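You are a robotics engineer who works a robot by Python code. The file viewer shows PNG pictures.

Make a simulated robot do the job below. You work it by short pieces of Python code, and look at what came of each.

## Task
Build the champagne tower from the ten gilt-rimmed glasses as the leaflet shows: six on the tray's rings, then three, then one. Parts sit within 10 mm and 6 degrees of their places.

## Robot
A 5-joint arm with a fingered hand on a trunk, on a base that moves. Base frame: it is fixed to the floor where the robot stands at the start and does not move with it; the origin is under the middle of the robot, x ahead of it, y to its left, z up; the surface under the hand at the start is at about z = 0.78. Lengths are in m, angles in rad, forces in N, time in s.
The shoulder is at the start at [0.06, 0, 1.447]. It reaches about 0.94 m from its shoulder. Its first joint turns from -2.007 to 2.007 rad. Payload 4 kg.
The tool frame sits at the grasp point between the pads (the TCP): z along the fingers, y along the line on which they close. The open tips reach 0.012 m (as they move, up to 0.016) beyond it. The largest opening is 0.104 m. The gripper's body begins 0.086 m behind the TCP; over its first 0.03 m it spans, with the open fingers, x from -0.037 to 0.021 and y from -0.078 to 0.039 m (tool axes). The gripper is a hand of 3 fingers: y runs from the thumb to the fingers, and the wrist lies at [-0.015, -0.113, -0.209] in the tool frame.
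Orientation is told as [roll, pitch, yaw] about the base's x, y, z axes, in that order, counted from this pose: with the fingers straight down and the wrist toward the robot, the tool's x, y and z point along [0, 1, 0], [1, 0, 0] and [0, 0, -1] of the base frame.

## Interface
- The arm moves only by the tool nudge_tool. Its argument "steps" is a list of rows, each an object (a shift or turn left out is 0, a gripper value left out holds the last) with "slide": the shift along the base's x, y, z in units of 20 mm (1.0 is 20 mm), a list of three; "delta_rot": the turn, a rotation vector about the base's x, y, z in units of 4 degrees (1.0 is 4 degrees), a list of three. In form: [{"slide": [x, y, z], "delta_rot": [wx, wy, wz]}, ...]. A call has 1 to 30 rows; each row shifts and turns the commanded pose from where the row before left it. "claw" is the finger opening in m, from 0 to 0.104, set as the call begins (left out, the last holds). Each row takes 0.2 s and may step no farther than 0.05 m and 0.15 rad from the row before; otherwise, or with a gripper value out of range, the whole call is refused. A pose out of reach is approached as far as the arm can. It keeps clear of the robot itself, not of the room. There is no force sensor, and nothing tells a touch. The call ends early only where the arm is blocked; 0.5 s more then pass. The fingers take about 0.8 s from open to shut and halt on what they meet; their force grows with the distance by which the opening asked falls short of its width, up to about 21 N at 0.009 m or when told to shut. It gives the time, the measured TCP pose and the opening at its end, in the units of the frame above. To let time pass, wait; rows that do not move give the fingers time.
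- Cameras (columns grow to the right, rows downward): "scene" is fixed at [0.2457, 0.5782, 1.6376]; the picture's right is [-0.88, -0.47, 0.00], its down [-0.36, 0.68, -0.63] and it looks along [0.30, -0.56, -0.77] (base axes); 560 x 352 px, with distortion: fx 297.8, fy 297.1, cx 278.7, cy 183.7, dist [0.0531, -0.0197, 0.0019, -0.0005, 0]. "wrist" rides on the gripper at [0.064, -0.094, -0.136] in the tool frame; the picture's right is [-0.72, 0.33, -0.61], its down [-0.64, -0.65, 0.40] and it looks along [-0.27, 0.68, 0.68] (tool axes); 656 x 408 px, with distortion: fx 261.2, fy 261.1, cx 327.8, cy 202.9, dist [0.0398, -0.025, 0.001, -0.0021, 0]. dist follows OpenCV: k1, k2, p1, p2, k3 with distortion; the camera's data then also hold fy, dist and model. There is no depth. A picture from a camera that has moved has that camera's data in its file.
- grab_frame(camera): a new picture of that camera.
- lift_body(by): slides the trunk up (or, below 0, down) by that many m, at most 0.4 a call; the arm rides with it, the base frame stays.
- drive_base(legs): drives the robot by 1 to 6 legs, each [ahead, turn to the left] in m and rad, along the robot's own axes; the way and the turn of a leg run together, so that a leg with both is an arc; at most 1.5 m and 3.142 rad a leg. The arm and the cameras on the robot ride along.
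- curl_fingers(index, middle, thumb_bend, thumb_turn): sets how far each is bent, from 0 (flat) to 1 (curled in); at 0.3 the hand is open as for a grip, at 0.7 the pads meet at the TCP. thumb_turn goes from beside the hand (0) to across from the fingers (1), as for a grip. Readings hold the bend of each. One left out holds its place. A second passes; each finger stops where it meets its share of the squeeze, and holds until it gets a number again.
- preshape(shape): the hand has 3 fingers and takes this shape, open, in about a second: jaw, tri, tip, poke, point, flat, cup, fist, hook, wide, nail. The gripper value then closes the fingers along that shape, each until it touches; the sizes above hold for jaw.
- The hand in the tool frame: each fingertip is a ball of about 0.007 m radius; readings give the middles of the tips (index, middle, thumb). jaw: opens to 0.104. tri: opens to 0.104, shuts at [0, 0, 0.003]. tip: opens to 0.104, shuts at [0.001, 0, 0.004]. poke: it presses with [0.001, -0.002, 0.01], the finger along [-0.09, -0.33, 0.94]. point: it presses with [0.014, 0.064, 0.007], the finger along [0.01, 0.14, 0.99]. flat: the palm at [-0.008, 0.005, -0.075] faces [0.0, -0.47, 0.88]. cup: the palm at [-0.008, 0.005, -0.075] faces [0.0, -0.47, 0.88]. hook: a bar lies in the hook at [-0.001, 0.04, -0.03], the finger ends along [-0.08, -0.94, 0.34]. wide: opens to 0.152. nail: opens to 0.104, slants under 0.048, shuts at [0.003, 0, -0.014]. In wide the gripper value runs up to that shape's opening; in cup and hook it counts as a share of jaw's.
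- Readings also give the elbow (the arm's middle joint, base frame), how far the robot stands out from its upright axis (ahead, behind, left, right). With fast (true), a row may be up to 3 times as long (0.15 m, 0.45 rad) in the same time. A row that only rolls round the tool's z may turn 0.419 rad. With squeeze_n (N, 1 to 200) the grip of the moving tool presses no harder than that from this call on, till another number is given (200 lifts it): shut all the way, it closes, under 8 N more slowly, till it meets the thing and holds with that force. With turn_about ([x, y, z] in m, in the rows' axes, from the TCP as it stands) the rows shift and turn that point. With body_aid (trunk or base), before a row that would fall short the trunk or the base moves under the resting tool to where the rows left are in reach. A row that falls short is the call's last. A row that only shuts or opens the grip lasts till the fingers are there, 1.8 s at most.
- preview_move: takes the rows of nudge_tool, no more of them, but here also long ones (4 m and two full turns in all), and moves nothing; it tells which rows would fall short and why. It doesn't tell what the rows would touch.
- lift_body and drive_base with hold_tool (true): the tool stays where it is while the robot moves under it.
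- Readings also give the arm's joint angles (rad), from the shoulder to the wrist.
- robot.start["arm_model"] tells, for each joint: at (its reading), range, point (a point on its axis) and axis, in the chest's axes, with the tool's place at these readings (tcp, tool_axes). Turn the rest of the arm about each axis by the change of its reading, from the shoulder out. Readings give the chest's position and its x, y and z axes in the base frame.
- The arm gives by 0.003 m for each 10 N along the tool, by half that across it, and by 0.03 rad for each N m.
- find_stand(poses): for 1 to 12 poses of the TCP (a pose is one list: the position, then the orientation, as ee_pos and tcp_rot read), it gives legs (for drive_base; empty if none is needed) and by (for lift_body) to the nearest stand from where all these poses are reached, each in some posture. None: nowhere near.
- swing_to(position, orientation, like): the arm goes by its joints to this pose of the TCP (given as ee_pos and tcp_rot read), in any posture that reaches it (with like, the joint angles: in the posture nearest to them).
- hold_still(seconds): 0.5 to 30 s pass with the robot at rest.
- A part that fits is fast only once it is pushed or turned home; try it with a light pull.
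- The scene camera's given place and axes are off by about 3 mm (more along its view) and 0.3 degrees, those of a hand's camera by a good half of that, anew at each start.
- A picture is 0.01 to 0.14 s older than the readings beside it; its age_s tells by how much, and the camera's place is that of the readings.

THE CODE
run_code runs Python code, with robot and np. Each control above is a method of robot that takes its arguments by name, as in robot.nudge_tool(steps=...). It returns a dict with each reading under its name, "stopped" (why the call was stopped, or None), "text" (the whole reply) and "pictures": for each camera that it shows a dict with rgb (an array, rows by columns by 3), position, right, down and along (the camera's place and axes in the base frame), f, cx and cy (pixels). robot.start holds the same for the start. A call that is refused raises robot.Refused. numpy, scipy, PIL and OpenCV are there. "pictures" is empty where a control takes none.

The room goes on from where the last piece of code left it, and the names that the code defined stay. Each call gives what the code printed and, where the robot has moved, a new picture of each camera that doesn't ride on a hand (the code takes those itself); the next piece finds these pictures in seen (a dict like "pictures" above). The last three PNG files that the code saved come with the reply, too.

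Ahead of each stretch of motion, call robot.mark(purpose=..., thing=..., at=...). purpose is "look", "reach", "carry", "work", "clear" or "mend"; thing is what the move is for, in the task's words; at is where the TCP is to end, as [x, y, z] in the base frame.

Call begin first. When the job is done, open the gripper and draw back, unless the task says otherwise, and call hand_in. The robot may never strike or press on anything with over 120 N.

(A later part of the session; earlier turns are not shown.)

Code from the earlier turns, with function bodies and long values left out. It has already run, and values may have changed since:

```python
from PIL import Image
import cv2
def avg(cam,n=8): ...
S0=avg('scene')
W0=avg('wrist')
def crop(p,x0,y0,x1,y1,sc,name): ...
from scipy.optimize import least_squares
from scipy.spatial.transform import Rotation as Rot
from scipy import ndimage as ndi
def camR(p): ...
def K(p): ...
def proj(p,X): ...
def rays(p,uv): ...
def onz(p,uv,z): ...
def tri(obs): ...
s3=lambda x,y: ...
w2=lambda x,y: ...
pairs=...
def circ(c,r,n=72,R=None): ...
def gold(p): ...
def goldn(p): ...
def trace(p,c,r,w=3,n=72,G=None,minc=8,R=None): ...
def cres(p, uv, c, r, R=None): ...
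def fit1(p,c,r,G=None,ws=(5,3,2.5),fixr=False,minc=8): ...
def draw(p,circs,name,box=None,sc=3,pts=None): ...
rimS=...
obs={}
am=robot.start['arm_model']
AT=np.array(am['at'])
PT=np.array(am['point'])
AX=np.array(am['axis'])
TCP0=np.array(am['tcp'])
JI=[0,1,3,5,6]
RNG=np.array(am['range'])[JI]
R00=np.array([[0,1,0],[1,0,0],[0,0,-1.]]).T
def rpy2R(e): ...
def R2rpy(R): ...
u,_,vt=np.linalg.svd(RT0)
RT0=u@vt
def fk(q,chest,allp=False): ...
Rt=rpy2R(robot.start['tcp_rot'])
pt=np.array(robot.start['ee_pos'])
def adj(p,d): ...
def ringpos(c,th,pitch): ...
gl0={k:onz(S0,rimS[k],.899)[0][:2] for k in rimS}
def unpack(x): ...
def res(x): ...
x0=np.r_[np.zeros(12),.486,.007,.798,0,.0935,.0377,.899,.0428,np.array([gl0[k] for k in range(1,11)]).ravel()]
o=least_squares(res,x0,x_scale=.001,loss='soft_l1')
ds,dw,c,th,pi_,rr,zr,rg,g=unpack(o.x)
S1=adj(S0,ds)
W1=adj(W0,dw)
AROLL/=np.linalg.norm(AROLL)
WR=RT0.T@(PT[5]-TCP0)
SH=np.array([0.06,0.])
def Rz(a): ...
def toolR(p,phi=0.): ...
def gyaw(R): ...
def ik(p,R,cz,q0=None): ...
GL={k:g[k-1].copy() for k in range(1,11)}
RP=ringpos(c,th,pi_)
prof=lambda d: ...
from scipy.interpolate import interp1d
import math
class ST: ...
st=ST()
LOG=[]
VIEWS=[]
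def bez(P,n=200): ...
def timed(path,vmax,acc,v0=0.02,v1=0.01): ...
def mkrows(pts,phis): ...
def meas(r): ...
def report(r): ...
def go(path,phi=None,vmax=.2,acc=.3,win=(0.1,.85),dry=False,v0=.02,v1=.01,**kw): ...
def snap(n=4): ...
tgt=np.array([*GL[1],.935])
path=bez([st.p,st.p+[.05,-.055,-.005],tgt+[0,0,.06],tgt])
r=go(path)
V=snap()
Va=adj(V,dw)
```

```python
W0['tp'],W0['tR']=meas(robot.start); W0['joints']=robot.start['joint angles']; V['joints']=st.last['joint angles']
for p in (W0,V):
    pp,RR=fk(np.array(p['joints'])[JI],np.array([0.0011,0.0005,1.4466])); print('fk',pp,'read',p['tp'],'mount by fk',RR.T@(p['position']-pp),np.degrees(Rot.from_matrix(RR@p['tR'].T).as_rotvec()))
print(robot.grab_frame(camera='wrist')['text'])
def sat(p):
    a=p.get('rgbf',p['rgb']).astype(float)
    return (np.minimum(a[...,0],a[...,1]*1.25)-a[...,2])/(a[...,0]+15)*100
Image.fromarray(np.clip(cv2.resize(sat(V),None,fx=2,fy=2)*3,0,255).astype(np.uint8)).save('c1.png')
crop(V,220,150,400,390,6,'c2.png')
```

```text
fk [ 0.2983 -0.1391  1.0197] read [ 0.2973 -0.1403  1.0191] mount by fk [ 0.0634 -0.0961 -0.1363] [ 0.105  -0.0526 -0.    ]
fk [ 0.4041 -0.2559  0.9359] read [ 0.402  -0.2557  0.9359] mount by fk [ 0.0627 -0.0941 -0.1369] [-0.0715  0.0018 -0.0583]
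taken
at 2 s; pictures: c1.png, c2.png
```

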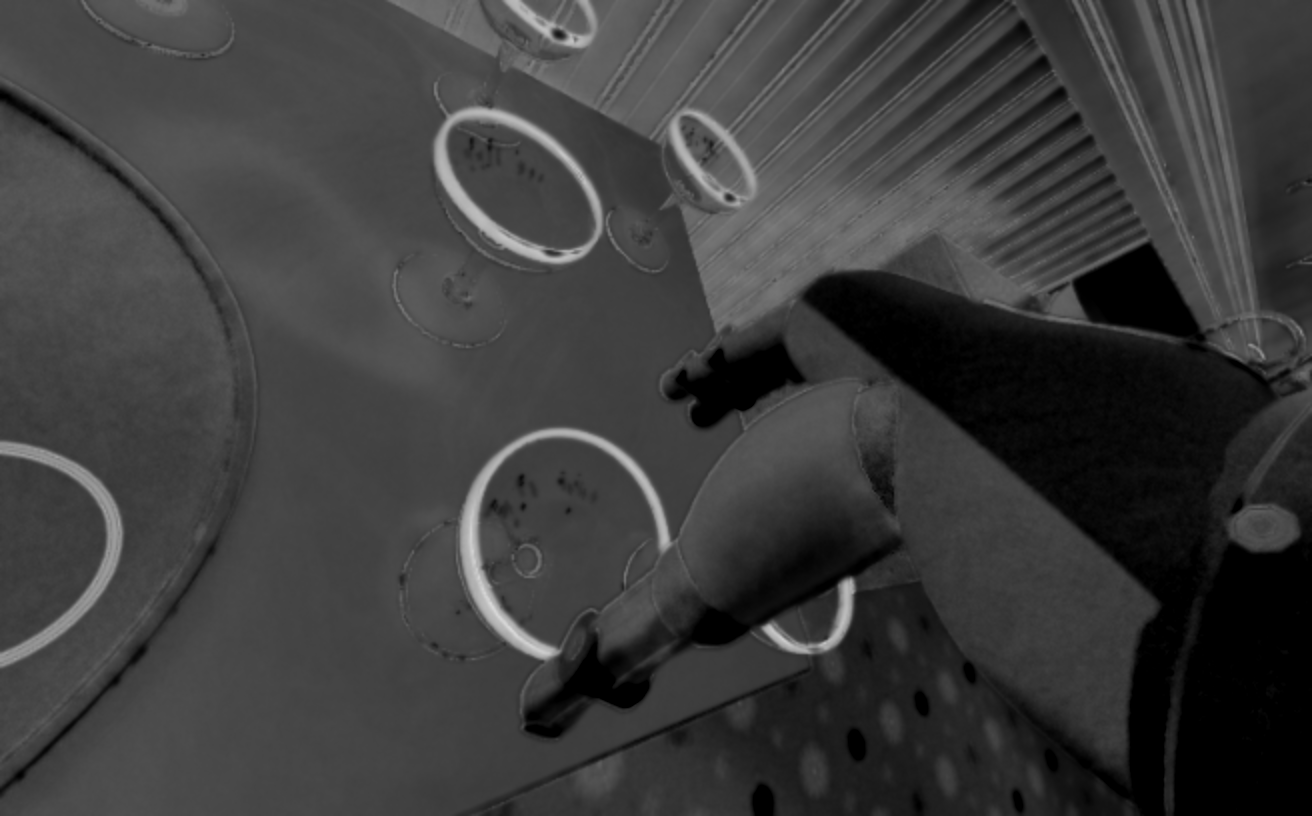

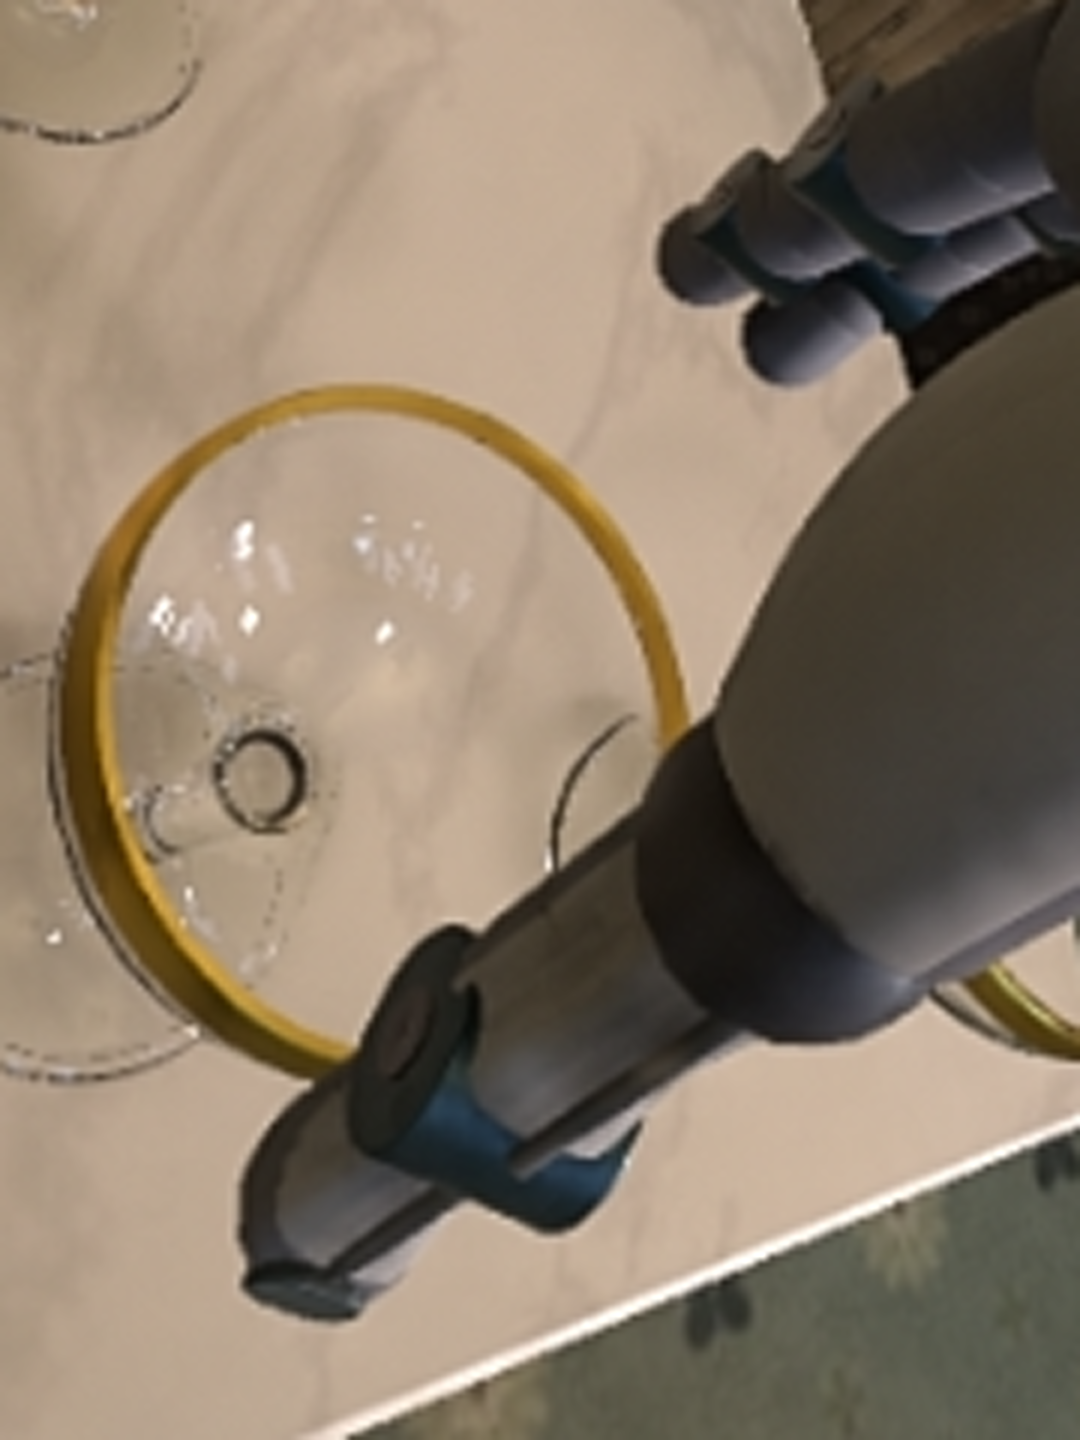

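```python
def trace2(p,c,r,w=8,n=90,R=None,minv=48,minc=14,maxoff=None):
    if 'sat' not in p: p['sat']=sat(p)
    G=p['sat']; X=circ(c,r,n,R); Y=(X-np.array(p['position']))@camR(p).T
    if (Y[:,2]<.03).any() or (np.hypot(Y[:,0],Y[:,1])/Y[:,2]).min()>1.45 or (np.hypot(Y[:,0],Y[:,1])/Y[:,2]).max()>2.0: return np.zeros((0,2))
    uv=proj(p,X); t=np.roll(uv,-1,0)-np.roll(uv,1,0); t/=np.linalg.norm(t,axis=1,keepdims=True); nn=np.c_[t[:,1],-t[:,0]]
    s=np.arange(-w-5,w+5.01,.25); out=[]
    for q,m in zip(uv,nn):
        pts=q+s[:,None]*m
        if pts.min()<1 or pts[:,0].max()>G.shape[1]-2 or pts[:,1].max()>G.shape[0]-2: continue
        v=ndi.map_coordinates(G,[pts[:,1],pts[:,0]],order=1)
        sc=np.where(np.abs(s)<=w,np.minimum(v,minv+8)-1.0*np.abs(s),-99); i=sc.argmax()
        if v[i]<minv: continue
        top=v[max(0,i-10):i+11].max(); th=max(minv-5,top-18); 
        if v[i]<th: i=max(0,i-10)+v[max(0,i-10):i+11].argmax()
        a=i;b=i
        while a>0 and v[a-1]>th:a-=1
        while b<len(s)-1 and v[b+1]>th:b+=1
        if a<6 or b>len(s)-7: continue
        if v[a-6]>top-minc or v[b+6]>top-minc: continue
        sa=s[a]-.25*(v[a]-th)/(v[a]-v[a-1]); sb=s[b]+.25*(v[b]-th)/(v[b]-v[b+1])
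        out.append(q+m*(sa+sb)/2)
    return np.array(out).reshape(-1,2)
MP=np.array([0.0642,-0.0942,-0.1365]); MR=camR(V)@V['tR']; MR2=camR(W0)@W0['tR']
MR=Rot.from_matrix([MR,MR2]).mean().as_matrix()
def toolest(p):
    # mean of independent pose estimates
    Rc=camR(p).T@MR; pc=np.array(p['position'])-Rc@MP
    ps=[pc,p['tp']];Rs=[Rc,p['tR']]
    if 'joints' in p:
        a,b=fk(np.array(p['joints'])[JI],np.array(p.get('chest',[.0011,.0005,1.4466]))-[.0011,.0005,0]); ps.append(a);Rs.append(b)
    p['ep']=np.mean(ps,0); p['eR']=Rot.from_matrix(Rs).mean().as_matrix()
def wcam(p,dm,dv=np.zeros(6)):
    q=dict(p); R=Rot.from_rotvec(dv[3:]).as_matrix()@p['eR']; q['position']=p['ep']+dv[:3]+R@(MP+dm[:3])
    q['right'],q['down'],q['along']=Rot.from_rotvec(dm[3:]).as_matrix()@MR@R.T
    return q
VIEWS.insert(0,W0)
for p in VIEWS: toolest(p); p['sat']=sat(p); p['dv']=np.zeros(6); print(p['ep'])
class M: pass
M.ds=ds.copy(); M.dm=np.zeros(6); M.c=c.copy(); M.th=th; M.pitch=pi_; M.rr=rr; M.zr=zr; M.rg=rg; M.h=.1055
# items: name -> [x,y,level] ; level -1 table, 0,1,2 tower
M.G={k:[*GL[k],-1] for k in GL}; M.zl={-1:zr,0:zr+.005,1:zr+.114,2:zr+.223}
def item(k,m=M):
    if isinstance(k,str) and k[0]=='r': return ringpos(m.c,m.th,m.pitch)[k[1]],m.rr
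    g=m.G[k]; return np.array([g[0],g[1],m.zl[g[2]]]),m.rg
def observe(p,keys,w=5):
    cam=wcam(p,M.dm,p['dv']); p.setdefault('obs',{})
    for k in keys:
        c,r=item(k); ring=isinstance(k,str) and k[0]=='r'
        uv=trace2(cam,c,r,w=w,minv=42 if ring else 50)
        if ring:
            Y=(c-cam['position'])@camR(cam).T
            uv=trace(cam,c,r,w=w+2,n=90,minc=25) if Y[2]>.05 and np.hypot(*Y[:2])/Y[2]<1.6 else np.zeros((0,2))
        if len(uv)>=12: p['obs'][k]=uv
        else: p['obs'].pop(k,None)
SOBS={('r'+k if isinstance(k,str) else k):uv for (nm,k),uv in obs.items() if nm=='S'}
TIPPX=[((1011+.5)/3-.5,(580+.5)/3-.5),((1053.5+.5)/3-.5,(620+.5)/3-.5)]
def bundle(verbose=True,views=None):
    views=[p for p in (VIEWS if views is None else views) if p.get('obs')]
    ks=list(M.G); ls=sorted(M.zl)
    x0=np.r_[M.ds,M.dm,M.c,M.th,M.pitch,M.rr,M.rg,[M.zl[l] for l in ls],np.array([M.G[k][:2] for k in ks]).ravel(),np.array([p['dv'] for p in views]).ravel()]
    def un(x):
        m=ST(); m.ds=x[:6];m.dm=x[6:12];m.c=x[12:15];m.th,m.pitch,m.rr,m.rg=x[15:19]; i=19
        m.zl={l:x[i+j] for j,l in enumerate(ls)}; i+=len(ls)
        m.G={k:[x[i+2*j],x[i+2*j+1],M.G[k][2]] for j,k in enumerate(ks)}; i+=2*len(ks)
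        m.dv=x[i:].reshape(-1,6); return m
    def cr(cam,uv,c,r):
        X=onz(cam,uv,c[2]); d=X[:,:2]-c[:2]; a=np.arctan2(d[:,1],d[:,0])
        P=proj(cam,c+r*np.c_[np.cos(a),np.sin(a),0*a]); T=proj(cam,c+r*np.c_[np.cos(a+.01),np.sin(a+.01),0*a])-P; T/=np.linalg.norm(T,axis=1,keepdims=True)
        e=uv-P; return e[:,0]*T[:,1]-e[:,1]*T[:,0]
    def f(x):
        m=un(x); o=[]; S=adj(S0,m.ds)
        for k,uv in SOBS.items(): o.append(cr(S,uv[::2],*item(k,m))/(.25 if isinstance(k,str) and k[0]=='r' else 1.))
        for p,dv in zip(views,m.dv):
            cam=wcam(p,m.dm,dv)
            for k,uv in p['obs'].items(): o.append(cr(cam,uv[::2],*item(k,m))/(.35 if isinstance(k,str) and k[0]=='r' else .9))
        n=sum(map(len,o)); d=np.concatenate(o); d=np.sign(d)*np.sqrt(np.log1p(d*d*2)/2)
        cam=wcam(W0,m.dm); tp=proj(cam,W0['ep']+np.array(robot.start['fingertips'])[:2]@W0['eR'].T)
        pr=[m.ds/[.003,.003,.005,.005,.005,.005],m.dm/[.002,.002,.002,.004,.004,.004],(m.dv/[.0006,.0006,.0006,.0015,.0015,.0015]).ravel(),((tp-TIPPX)/1.5).ravel(),
            [(m.zl[0]-m.c[2]-.1055)/.004,(m.zl[1]-m.zl[0]-.109)/.004,(m.zl[2]-2*m.zl[1]+m.zl[0])/.0005]]
        pr.append((x[19+len(ls):19+len(ls)+2*len(ks)]-x0[19+len(ls):19+len(ls)+2*len(ks)])/.03)
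        return np.r_[d,np.concatenate(pr)]
    o=least_squares(f,x0,x_scale=.001,max_nfev=25); m=un(o.x)
    for a in ('ds','dm','c','th','pitch','rr','rg','zl','G'): setattr(M,a,getattr(m,a))
    for p,dv in zip(views,m.dv): p['dv']=dv
    sd=np.sqrt(np.diag(np.linalg.inv(o.jac.T@o.jac)))
    if verbose:
        print('ds',M.ds,'dm',M.dm,'\ntray',M.c,sd[12:15],round(M.th,4),'pitch',round(M.pitch,4),'rr',round(M.rr,4),'rg',round(M.rg,4),'zl',{k:round(v,4) for k,v in M.zl.items()},sd[19:23],'rms',np.sqrt(np.mean(o.fun**2)))
        print({k:np.round(v[:2],4).tolist() for k,v in M.G.items()}); print('dv',m.dv[-2:])
RK=['r'+k for k in 'ABCDEF']
for it in range(2):
    observe(W0,RK+[1,2,3,4,5]); observe(V,RK+[1,2,3,4,6]); bundle()
def show(p,keys=None,name='c1.png',sc=2,box=None,extra=[]):
    cam=wcam(p,M.dm,p['dv']); keys=list(p.get('obs',{})) if keys is None else keys
    pts=np.concatenate([np.zeros((0,2))]+list(p.get('obs',{}).values()))
    draw(cam,[item(k) for k in keys]+extra,name,box,sc,pts=pts)
show(V,sc=3)
print((item(1)[0]-V['ep']-V['dv'][:3])@V['eR'])
```

```text
[ 0.2969 -0.1396  1.0195]
[ 0.4027 -0.2564  0.936 ]
ds [-0.0007 -0.0003 -0.0003  0.0072 -0.0009 -0.0011] dm [-0.0006 -0.0011  0.001   0.0022  0.0044  0.0011] 
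tray [0.4853 0.0096 0.7916] [0.0014 0.0014 0.0021] 0.0103 pitch 0.0937 rr 0.0381 rg 0.0432 zl {-1: np.float64(0.8925), 0: np.float64(0.8971), 1: np.float64(1.0061), 2: np.float64(1.1151)} [0.0019 0.0045 0.006  0.0092] rms 0.2876357180442895
{1: [0.4029, -0.259], 2: [0.5834, -0.2579], 3: [0.7753, -0.2897], 4: [0.6976, -0.4363], 5: [0.7419, -0.0999], 6: [0.3804, -0.3889], 7: [0.5532, 0.2736], 8: [0.4043, 0.2574], 9: [0.5722, 0.4192], 10: [0.4127, 0.4038]}
dv [[ 0.0001 -0.0001  0.0001  0.0004 -0.0001  0.0006]
 [-0.0001  0.0001 -0.0001  0.      0.0004 -0.0003]]
ds [-0.0007 -0.0003 -0.0005  0.0072 -0.0009 -0.0012] dm [-0.0005 -0.001   0.001   0.0023  0.0042  0.0011] 
tray [0.4853 0.0095 0.7916] [0.0014 0.0014 0.002 ] 0.0102 pitch 0.0937 rr 0.0381 rg 0.0432 zl {-1: np.float64(0.8923), 0: np.float64(0.8971), 1: np.float64(1.0061), 2: np.float64(1.1151)} [0.0018 0.0045 0.006  0.0092] rms 0.2810351597409836
{1: [0.403, -0.2592], 2: [0.5835, -0.2581], 3: [0.7755, -0.2902], 4: [0.6979, -0.4366], 5: [0.7418, -0.1001], 6: [0.3805, -0.3894], 7: [0.5533, 0.2735], 8: [0.4044, 0.2573], 9: [0.5724, 0.4192], 10: [0.4128, 0.4038]}
dv [[ 0.     -0.0001  0.0001  0.0007 -0.0002  0.0006]
 [-0.0001  0.0001 -0.0001 -0.0002  0.0006 -0.0003]]
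[-0.002   0.0021  0.0436]
at 2 s; pictures: c1.png
```

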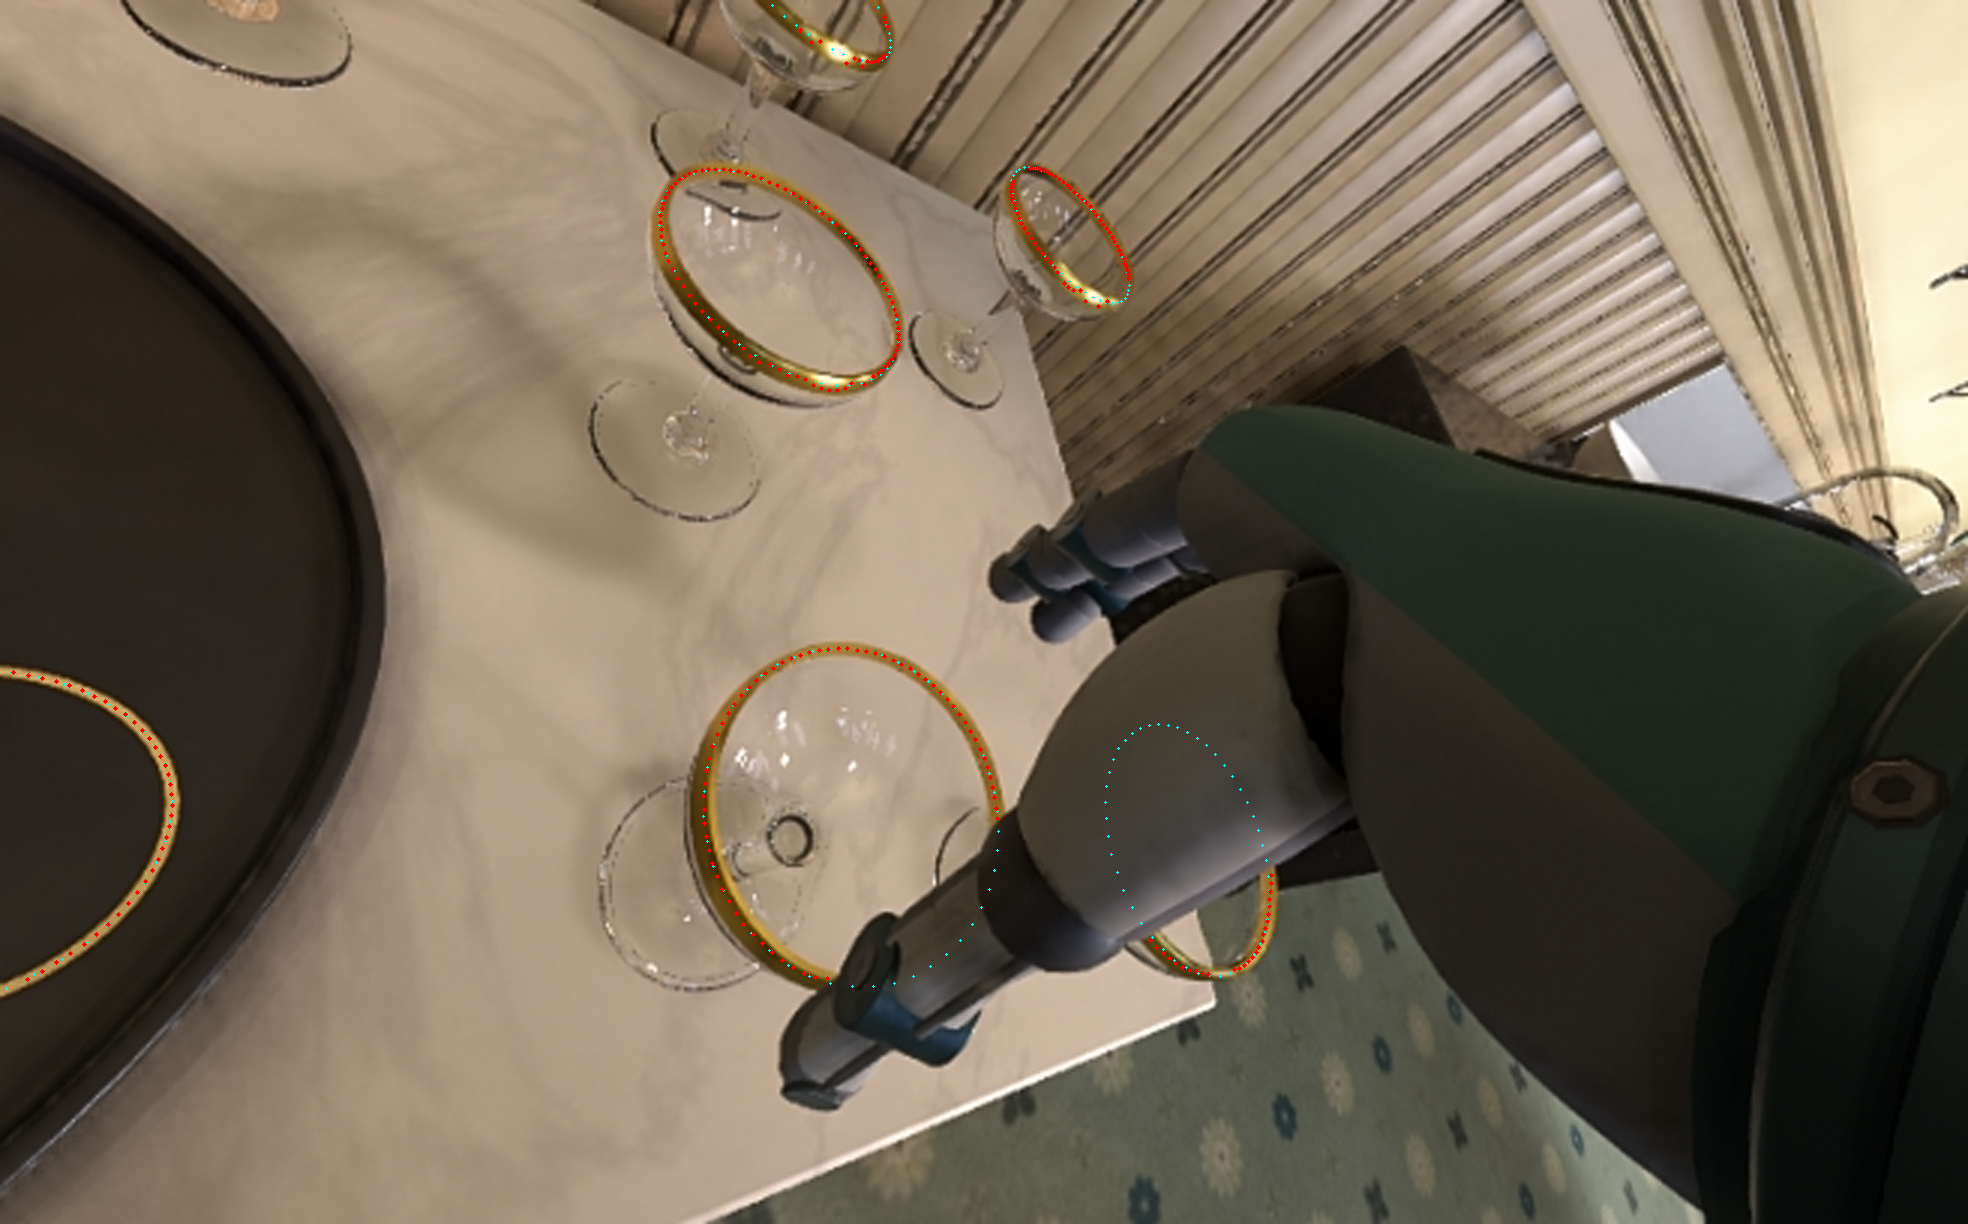

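```python
def snap(n=4):
    ps=[robot.grab_frame(camera='wrist') for _ in range(n)][1:]
    p=dict(ps[-1]['pictures']['wrist']); p['rgbf']=np.mean([q['pictures']['wrist']['rgb'].astype(float) for q in ps],0); p['rgb']=np.clip(p['rgbf'],0,255).astype(np.uint8)
    r=st.last
    p['tp'],p['tR']=meas(r); p['tips']=np.array(r['fingertips']); p['joints']=r['joint angles']; p['chest']=r['chest position']; p['cmd']=(st.p.copy(),st.R.copy())
    toolest(p); p['sat']=sat(p); p['dv']=np.zeros(6); VIEWS.append(p); return p
def rebase(p): st.p=p['ep']+p['dv'][:3]
GOFF=np.array([-.001,0,.0033])   # band centre in the tool frame at the grip
def tcp_for(cpos,phi,off=None):
    off=GOFF if off is None else off
    p=np.array(cpos,float)
    for _ in range(3): p=np.array(cpos)-toolR(p,phi)@off
    return p
GOFF=np.array([-.001,0,-.0033])
rebase(V)
tgt=tcp_for(item(1)[0],0); print(tgt)
r=go(bez([st.p,[tgt[0],tgt[1],st.p[2]-.015],[tgt[0],tgt[1],tgt[2]+.01],tgt]),vmax=.08,acc=.2)
Va=snap()
r=robot.nudge_tool(steps=[{}],claw=0,squeeze_n=6); report(r); print(r['fingertips'],r['bend'])
Vb=snap()
observe(Va,RK+[1,2,3,4,6]); bundle()
show(Va,name='c1.png'); show(Vb,[1,2],name='c2.png',sc=4,box=(200,130,450,408))
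```

```text
[ 0.4037 -0.2584  0.889 ]
t 3.6 pos [ 0.4033 -0.2578  0.8889] err mm [-0.4  0.6 -0.1] rot err deg [ 0.01 -0.08  0.21] w 0.1036 stop None chest [0.0011, 0.0006, 1.4466]
t 5.0 pos [ 0.4033 -0.2579  0.889 ] err mm [-0.4  0.5  0. ] rot err deg [ 0.01 -0.08  0.21] w 0.0811 stop None chest [0.0012, 0.0005, 1.4466]
[[0.0059, 0.049, 0.0033], [-0.0107, 0.0474, 0.0034], [0.0001, -0.0469, 0.0027]] [0.37, 0.38, 0.4, 0.98]
ds [-0.0006 -0.0004 -0.0003  0.0075 -0.0008 -0.0009] dm [-0.0005 -0.001   0.001   0.0027  0.0043  0.0016] 
tray [0.4852 0.0097 0.7916] [0.0013 0.0014 0.0018] 0.0105 pitch 0.0937 rr 0.0381 rg 0.0432 zl {-1: np.float64(0.8922), 0: np.float64(0.8971), 1: np.float64(1.0061), 2: np.float64(1.1151)} [0.0017 0.0044 0.0059 0.0091] rms 0.29315444798341
{1: [0.4031, -0.259], 2: [0.5835, -0.2578], 3: [0.7753, -0.2898], 4: [0.6976, -0.4359], 5: [0.7417, -0.0998], 6: [0.3803, -0.3889], 7: [0.5532, 0.2735], 8: [0.4042, 0.2573], 9: [0.5722, 0.4192], 10: [0.4127, 0.4038]}
dv [[-0.0001  0.0003 -0.0001  0.      0.0006 -0.0002]
 [ 0.     -0.0003  0.0001 -0.0005  0.0003 -0.0003]]
at 5 s; pictures: scene, c1.png, c2.png
```

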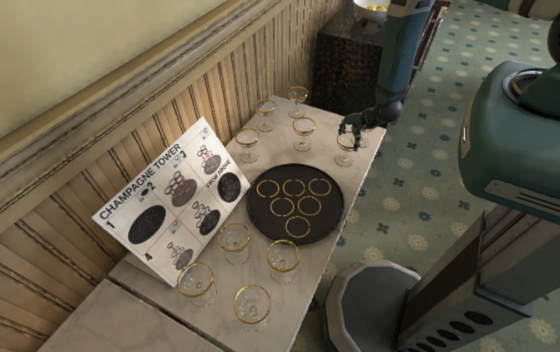

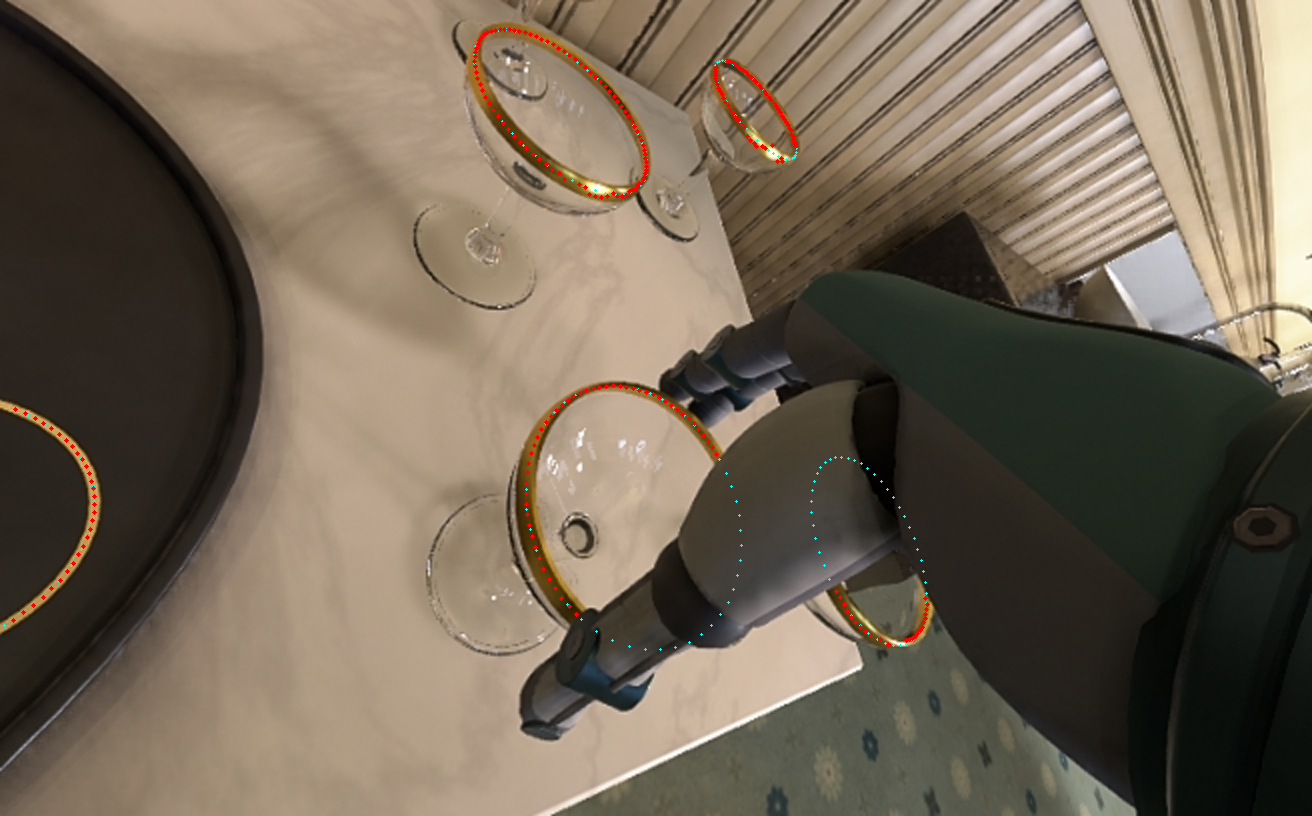

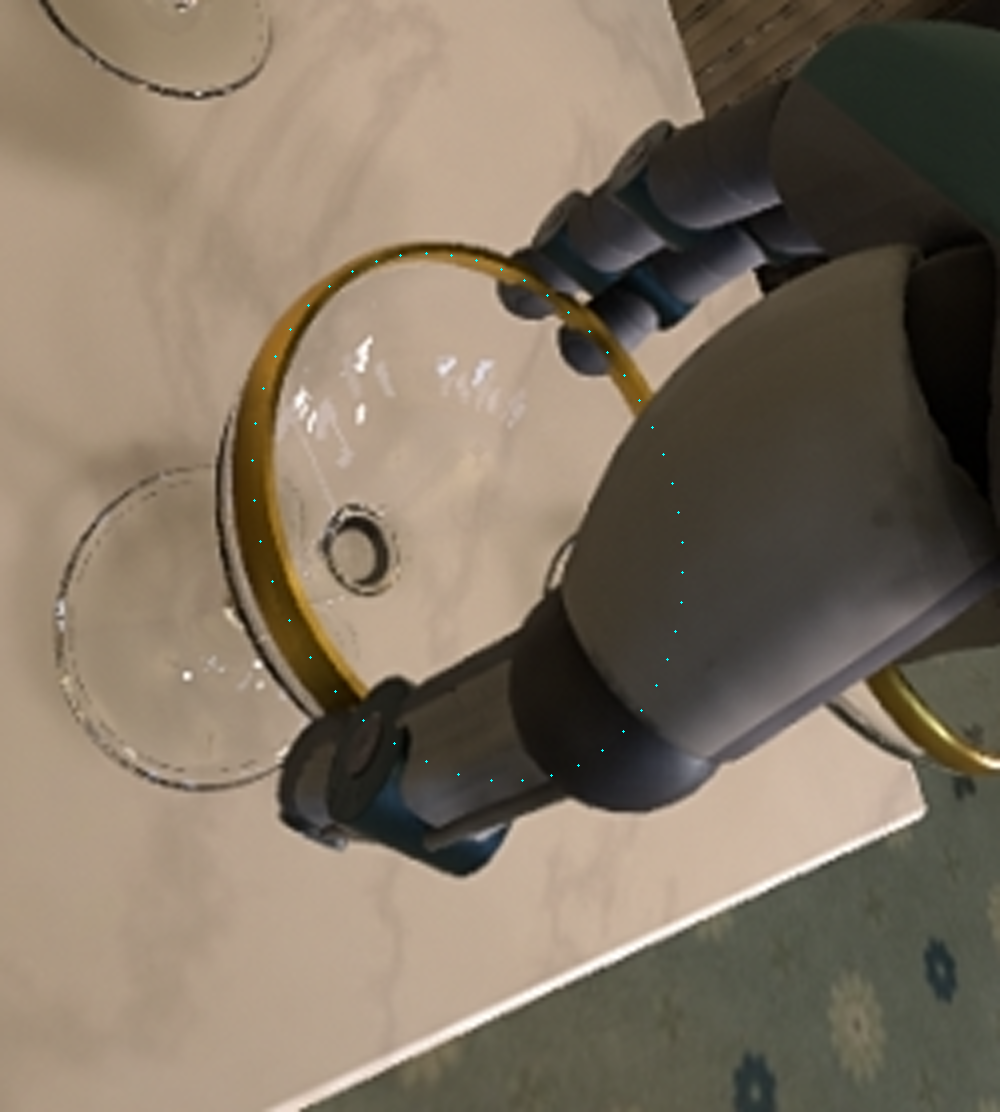

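```python
def ortho(p,z,x0,x1,y0,y1,res=.001):
    cam=wcam(p,M.dm,p['dv']); xs=np.arange(x0,x1,res); ys=np.arange(y0,y1,res); X,Y=np.meshgrid(xs,ys,indexing='ij')
    uv=proj(cam,np.c_[X.ravel(),Y.ravel(),np.full(X.size,z)])
    g=ndi.map_coordinates(p['rgbf'].mean(2),[uv[:,1],uv[:,0]],order=1).reshape(X.shape)
    return g
def bp(g): return ndi.gaussian_filter(g,1.5)-ndi.gaussian_filter(g,6)
for box in ((.33,.50,-.20,-.17),(.45,.53,-.30,-.17)):
  for a,b in ((W0,V),(W0,Va)):
    zs=np.arange(.775,.80,.001); cc=[np.corrcoef(bp(ortho(a,z,*box)).ravel(),bp(ortho(b,z,*box)).ravel())[0,1] for z in zs]; print(zs[np.argmax(cc)],max(cc))
def inhand(p,c0=None,w=6):
    cam=wcam(p,M.dm,p['dv']); R=Rot.from_rotvec(p['dv'][3:]).as_matrix()@p['eR']; t=p['ep']+p['dv'][:3]
    c=t+R@(GOFF if c0 is None else c0)
    for ww in (w+4,w,4):
        uv=trace2(cam,c,M.rg,w=ww,minv=48,minc=10)
        o=least_squares(lambda x:cres(cam,uv,x,M.rg),c,loss='cauchy',f_scale=.7,x_scale=.001); c=o.x
    print('band world',c,'tool mm',np.round((c-t)@R*1e3,1),'n',len(uv),'rms',round(np.sqrt(np.mean(o.fun**2)),2))
    p['held']=c; p['heldoff']=(c-t)@R; p['helduv']=uv
    return c
inhand(Va); inhand(Vb)
rebase(Va)
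E=item('rE')[0]
tgt=tcp_for([E[0],E[1],M.zl[0]+.025],0)
robot.mark(purpose='carry',thing='first glass to the near middle ring',at=(tgt-[0,0,.025]).tolist())
path=bez([st.p,st.p+[0,0,.07],st.p+[0,0,.11],tgt+[0,0,.07],tgt+[0,0,.04],tgt])
r=go(path,vmax=.16,acc=.2)
V2=snap(); observe(V2,RK+[5,7]); bundle(); h=inhand(V2)
show(V2,name='c1.png',sc=3,extra=[(h,M.rg),(h-[0,0,.104],.035)])
```

```text
0.78 0.7437300285370527
0.776 0.2248316043188017
0.776 0.002119256513671669
0.79 0.04408886047672239
band world [ 0.403  -0.259   0.8923] tool mm [-1.4  0.3 -3.2] n 50 rms 0.18
band world [ 0.4032 -0.259   0.8928] tool mm [-1.4  0.3 -3.7] n 51 rms 0.52
t 8.5 pos [0.4307 0.0119 0.9179] err mm [-0.4  1.8 -0.9] rot err deg [ 0.    0.34 -0.04] w 0.0106 stop None chest [0.0012, 0.0007, 1.4466]
ds [-0.     -0.0001 -0.0007  0.0074 -0.0005 -0.0001] dm [-0.001  -0.001   0.0013  0.0012  0.0038  0.0019] 
tray [0.485  0.0094 0.7911] [0.0012 0.001  0.0017] 0.0116 pitch 0.0938 rr 0.0382 rg 0.0432 zl {-1: np.float64(0.892), 0: np.float64(0.8966), 1: np.float64(1.0056), 2: np.float64(1.1146)} [0.0016 0.0043 0.0059 0.0091] rms 0.2812967337144792
{1: [0.4029, -0.2594], 2: [0.5834, -0.2581], 3: [0.7755, -0.2899], 4: [0.6981, -0.4364], 5: [0.7416, -0.0998], 6: [0.3804, -0.3893], 7: [0.5527, 0.2736], 8: [0.4037, 0.2573], 9: [0.5716, 0.4194], 10: [0.412, 0.4038]}
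dv [[ 0.     -0.0003  0.     -0.0003  0.0006 -0.0003]
 [ 0.0003 -0.0001  0.0001  0.0003 -0.0015 -0.    ]]
band world [ 0.6464 -0.0028  0.7336] tool mm [-11.2 216.  182.9] n 1 rms 0.0
at 9 s; pictures: scene, c1.png
```

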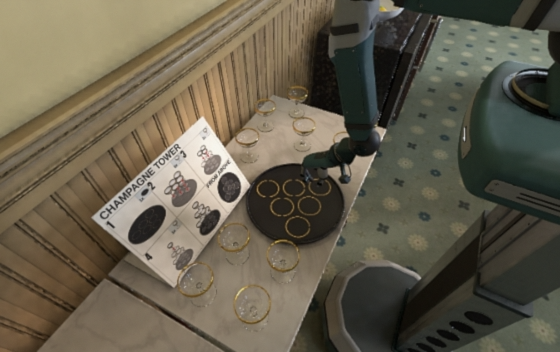

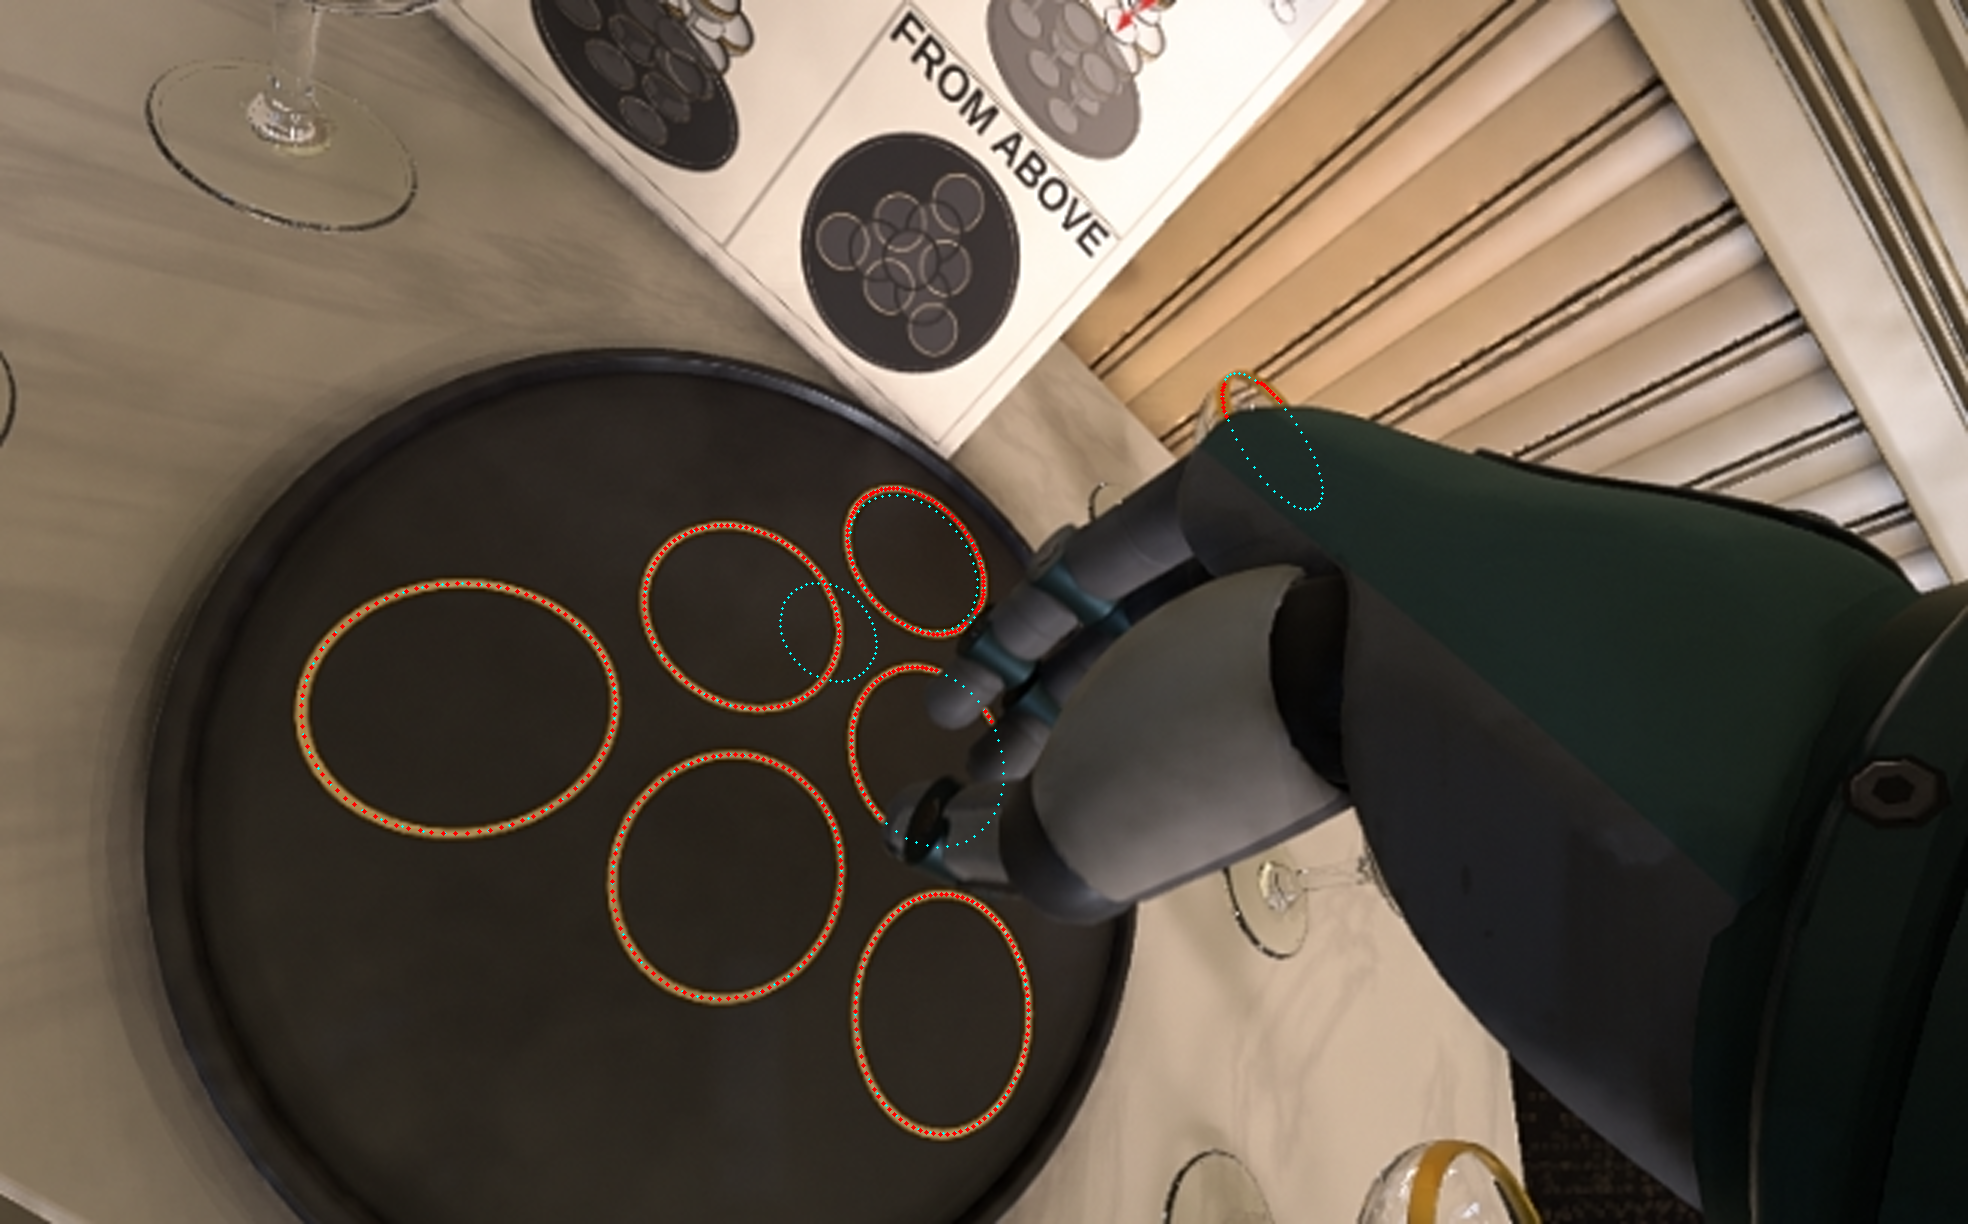

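```python
S2=avg('scene',3); S2a=adj(S2,M.ds)
print(LOG[-1]['text'])
draw(S2a,[item(k) for k in (1,2,6)],'c1.png',(280,90,400,210),9)
c1,r1,u,e=fit1(S2a,item(1)[0],M.rg,G=goldn(S2),fixr=True,minc=5); print(c1,item(1)[0],len(u),e)
show(V2,[1],name='c2.png',sc=5,box=(360,290,560,408))
cam=wcam(Vb,M.dm,Va['dv'])
a=np.hstack([cv2.resize(q['rgb'][170:400,200:400],None,fx=4,fy=4,interpolation=cv2.INTER_CUBIC) for q in (Va,Vb)]); Image.fromarray(a).save('c3.png')
```

```text
scene std 0.538692205718803
time_s: 8.5
ee_pos: [0.4307, 0.0119, 0.9179]
tcp_rot: [0.0, 0.006, -0.014]
gripper_width: 0.0106
shape: jaw
bend: [0.64, 0.69, 0.65, 1.0]
fingertips: [[0.0067, 0.014, 0.0042], [-0.011, 0.0082, 0.0041], [0.0001, -0.0145, 0.0033]]
joint angles: [0.012, 1.379, 0.0, 2.098, 0.0, -0.977, 0.002]
elbow: [0.4022, -0.0017, 1.4776]
joints allow a turn about the tool's z of: [0.0, 0.0]
trunk travel left (down, up): [-0.96, 0.03]
robot x, y, heading: [-0.0036, -0.0018, -0.002]
stands out: [0.481, 0.286, 0.326, 0.326]
chest position: [0.0012, 0.0007, 1.4466]
chest axes: [[1.0, 0.0, -0.0001], [0.0, 1.0, -0.0001], [0.0001, 0.0001, 1.0]]
[ 0.4123 -0.2517  0.892 ] [ 0.4029 -0.2594  0.892 ] 27 0.15276206319649438
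at 9 s; pictures: c1.png, c2.png, c3.png
```

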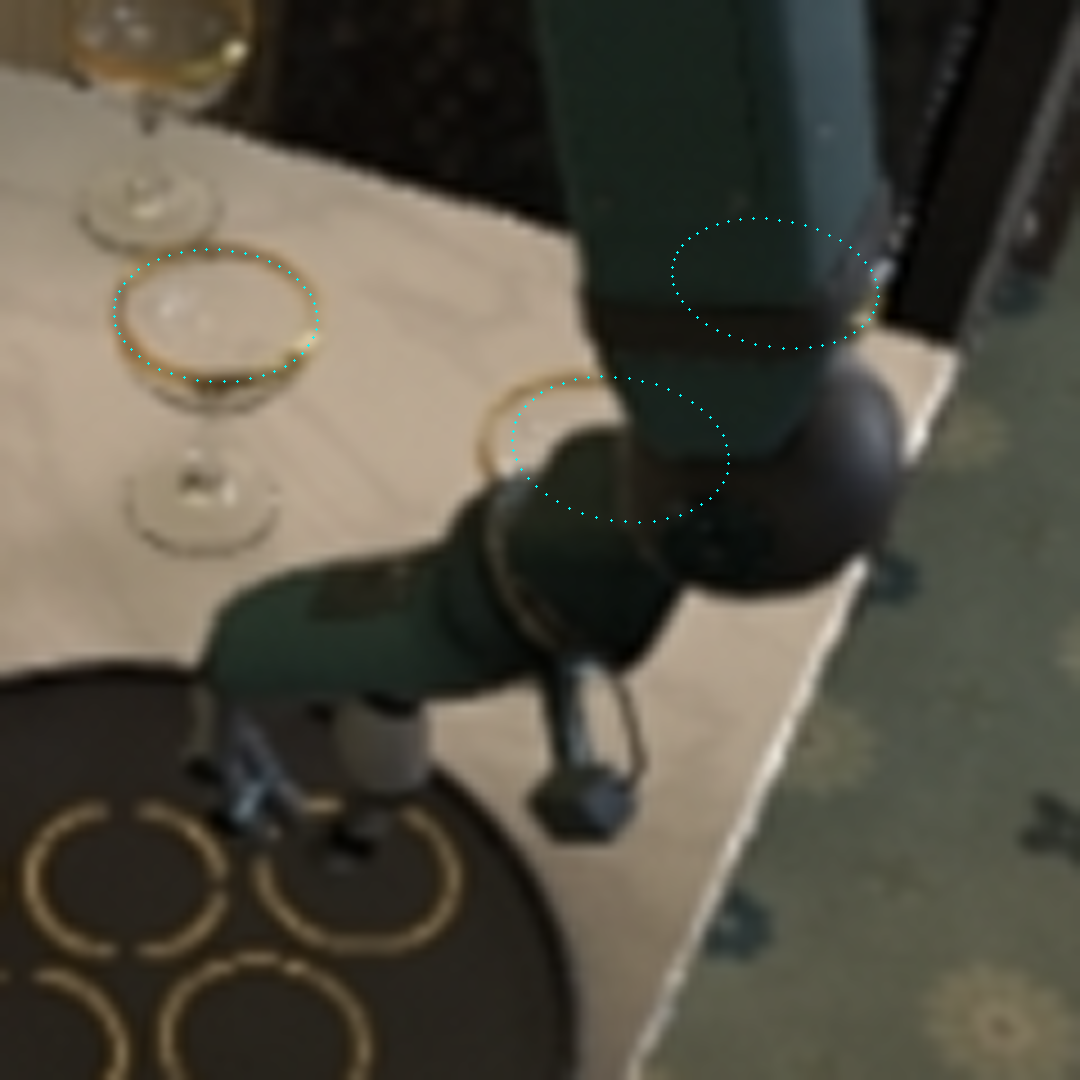

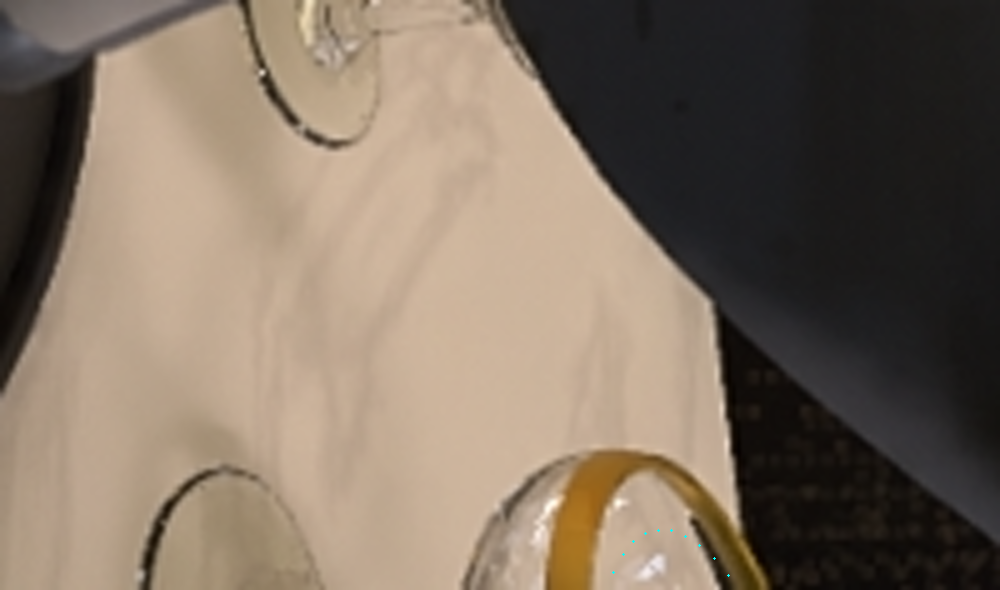

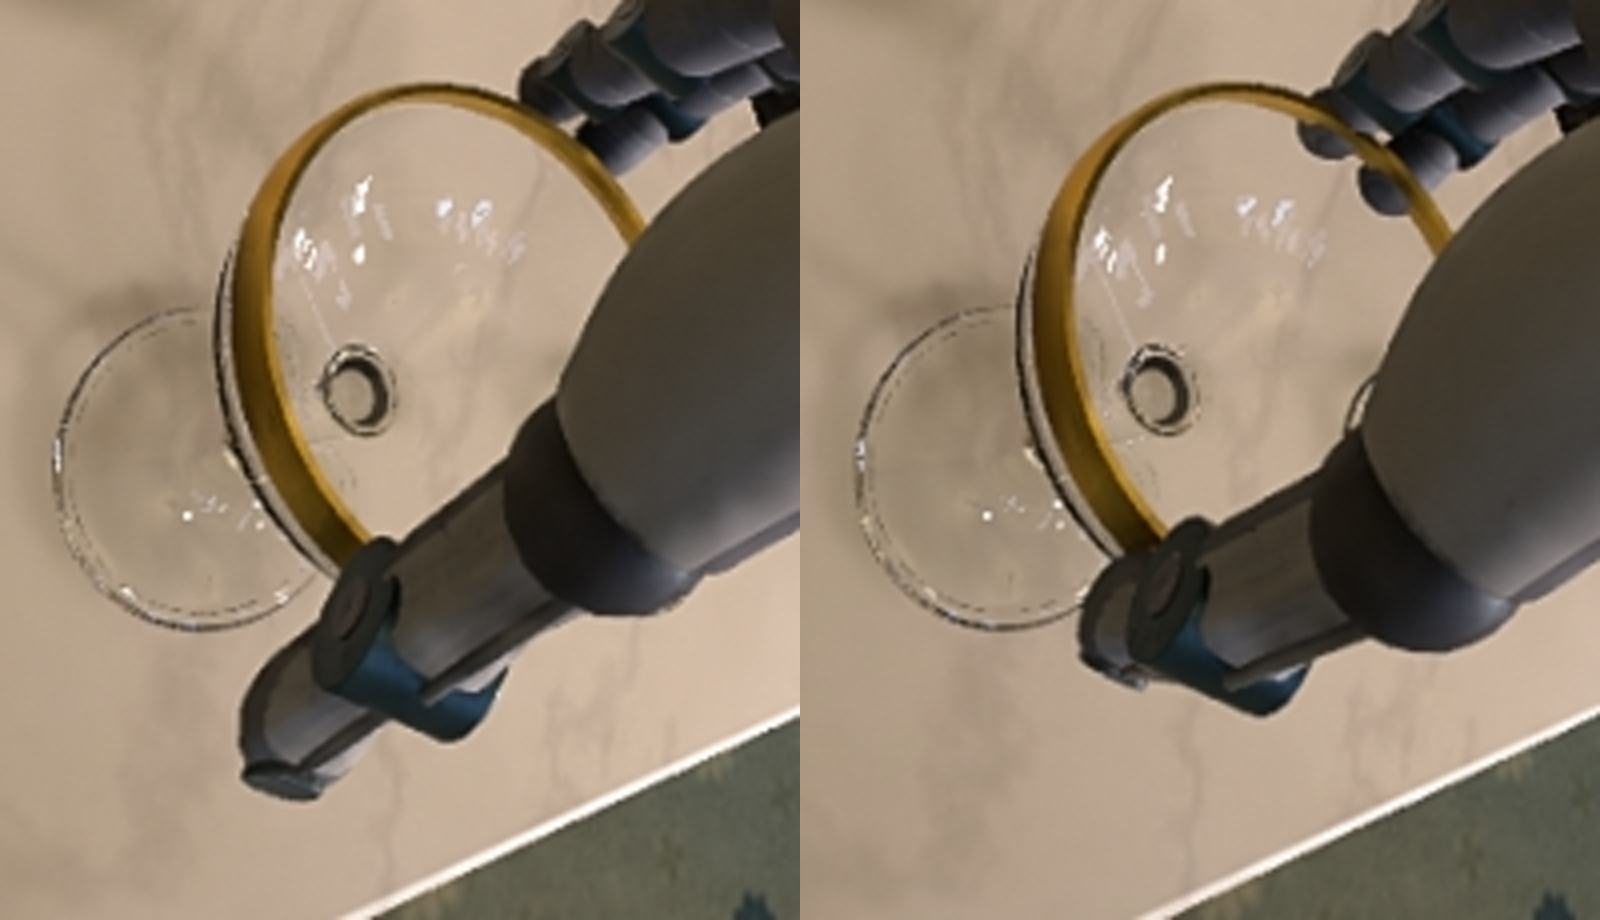

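```python
cam=wcam(Va,M.dm,Va['dv']); c2=item(2)[0]
top=c2[2]+.0033
ex=[([c2[0],c2[1],top-d],prof(d)) for d in (0,.007,.015,.022,.03,.036)]+[([c2[0],c2[1],c2[2]-.104],.035)]
draw(cam,ex,'c1.png',(195,0,335,165),8)
crop(Va,195,0,335,165,8,'c2.png')
crop(V2,370,340,540,408,8,'c3.png')
print(len(timed(path,.16,.2)[0]), timed(path,.16,.2)[0][:5])
```

```text
15 [[ 0.4037 -0.2577  0.8964]
 [ 0.4037 -0.257   0.911 ]
 [ 0.4043 -0.2517  0.932 ]
 [ 0.4062 -0.2333  0.9533]
 [ 0.4089 -0.2062  0.9663]]
at 9 s; pictures: c1.png, c2.png, c3.png
```

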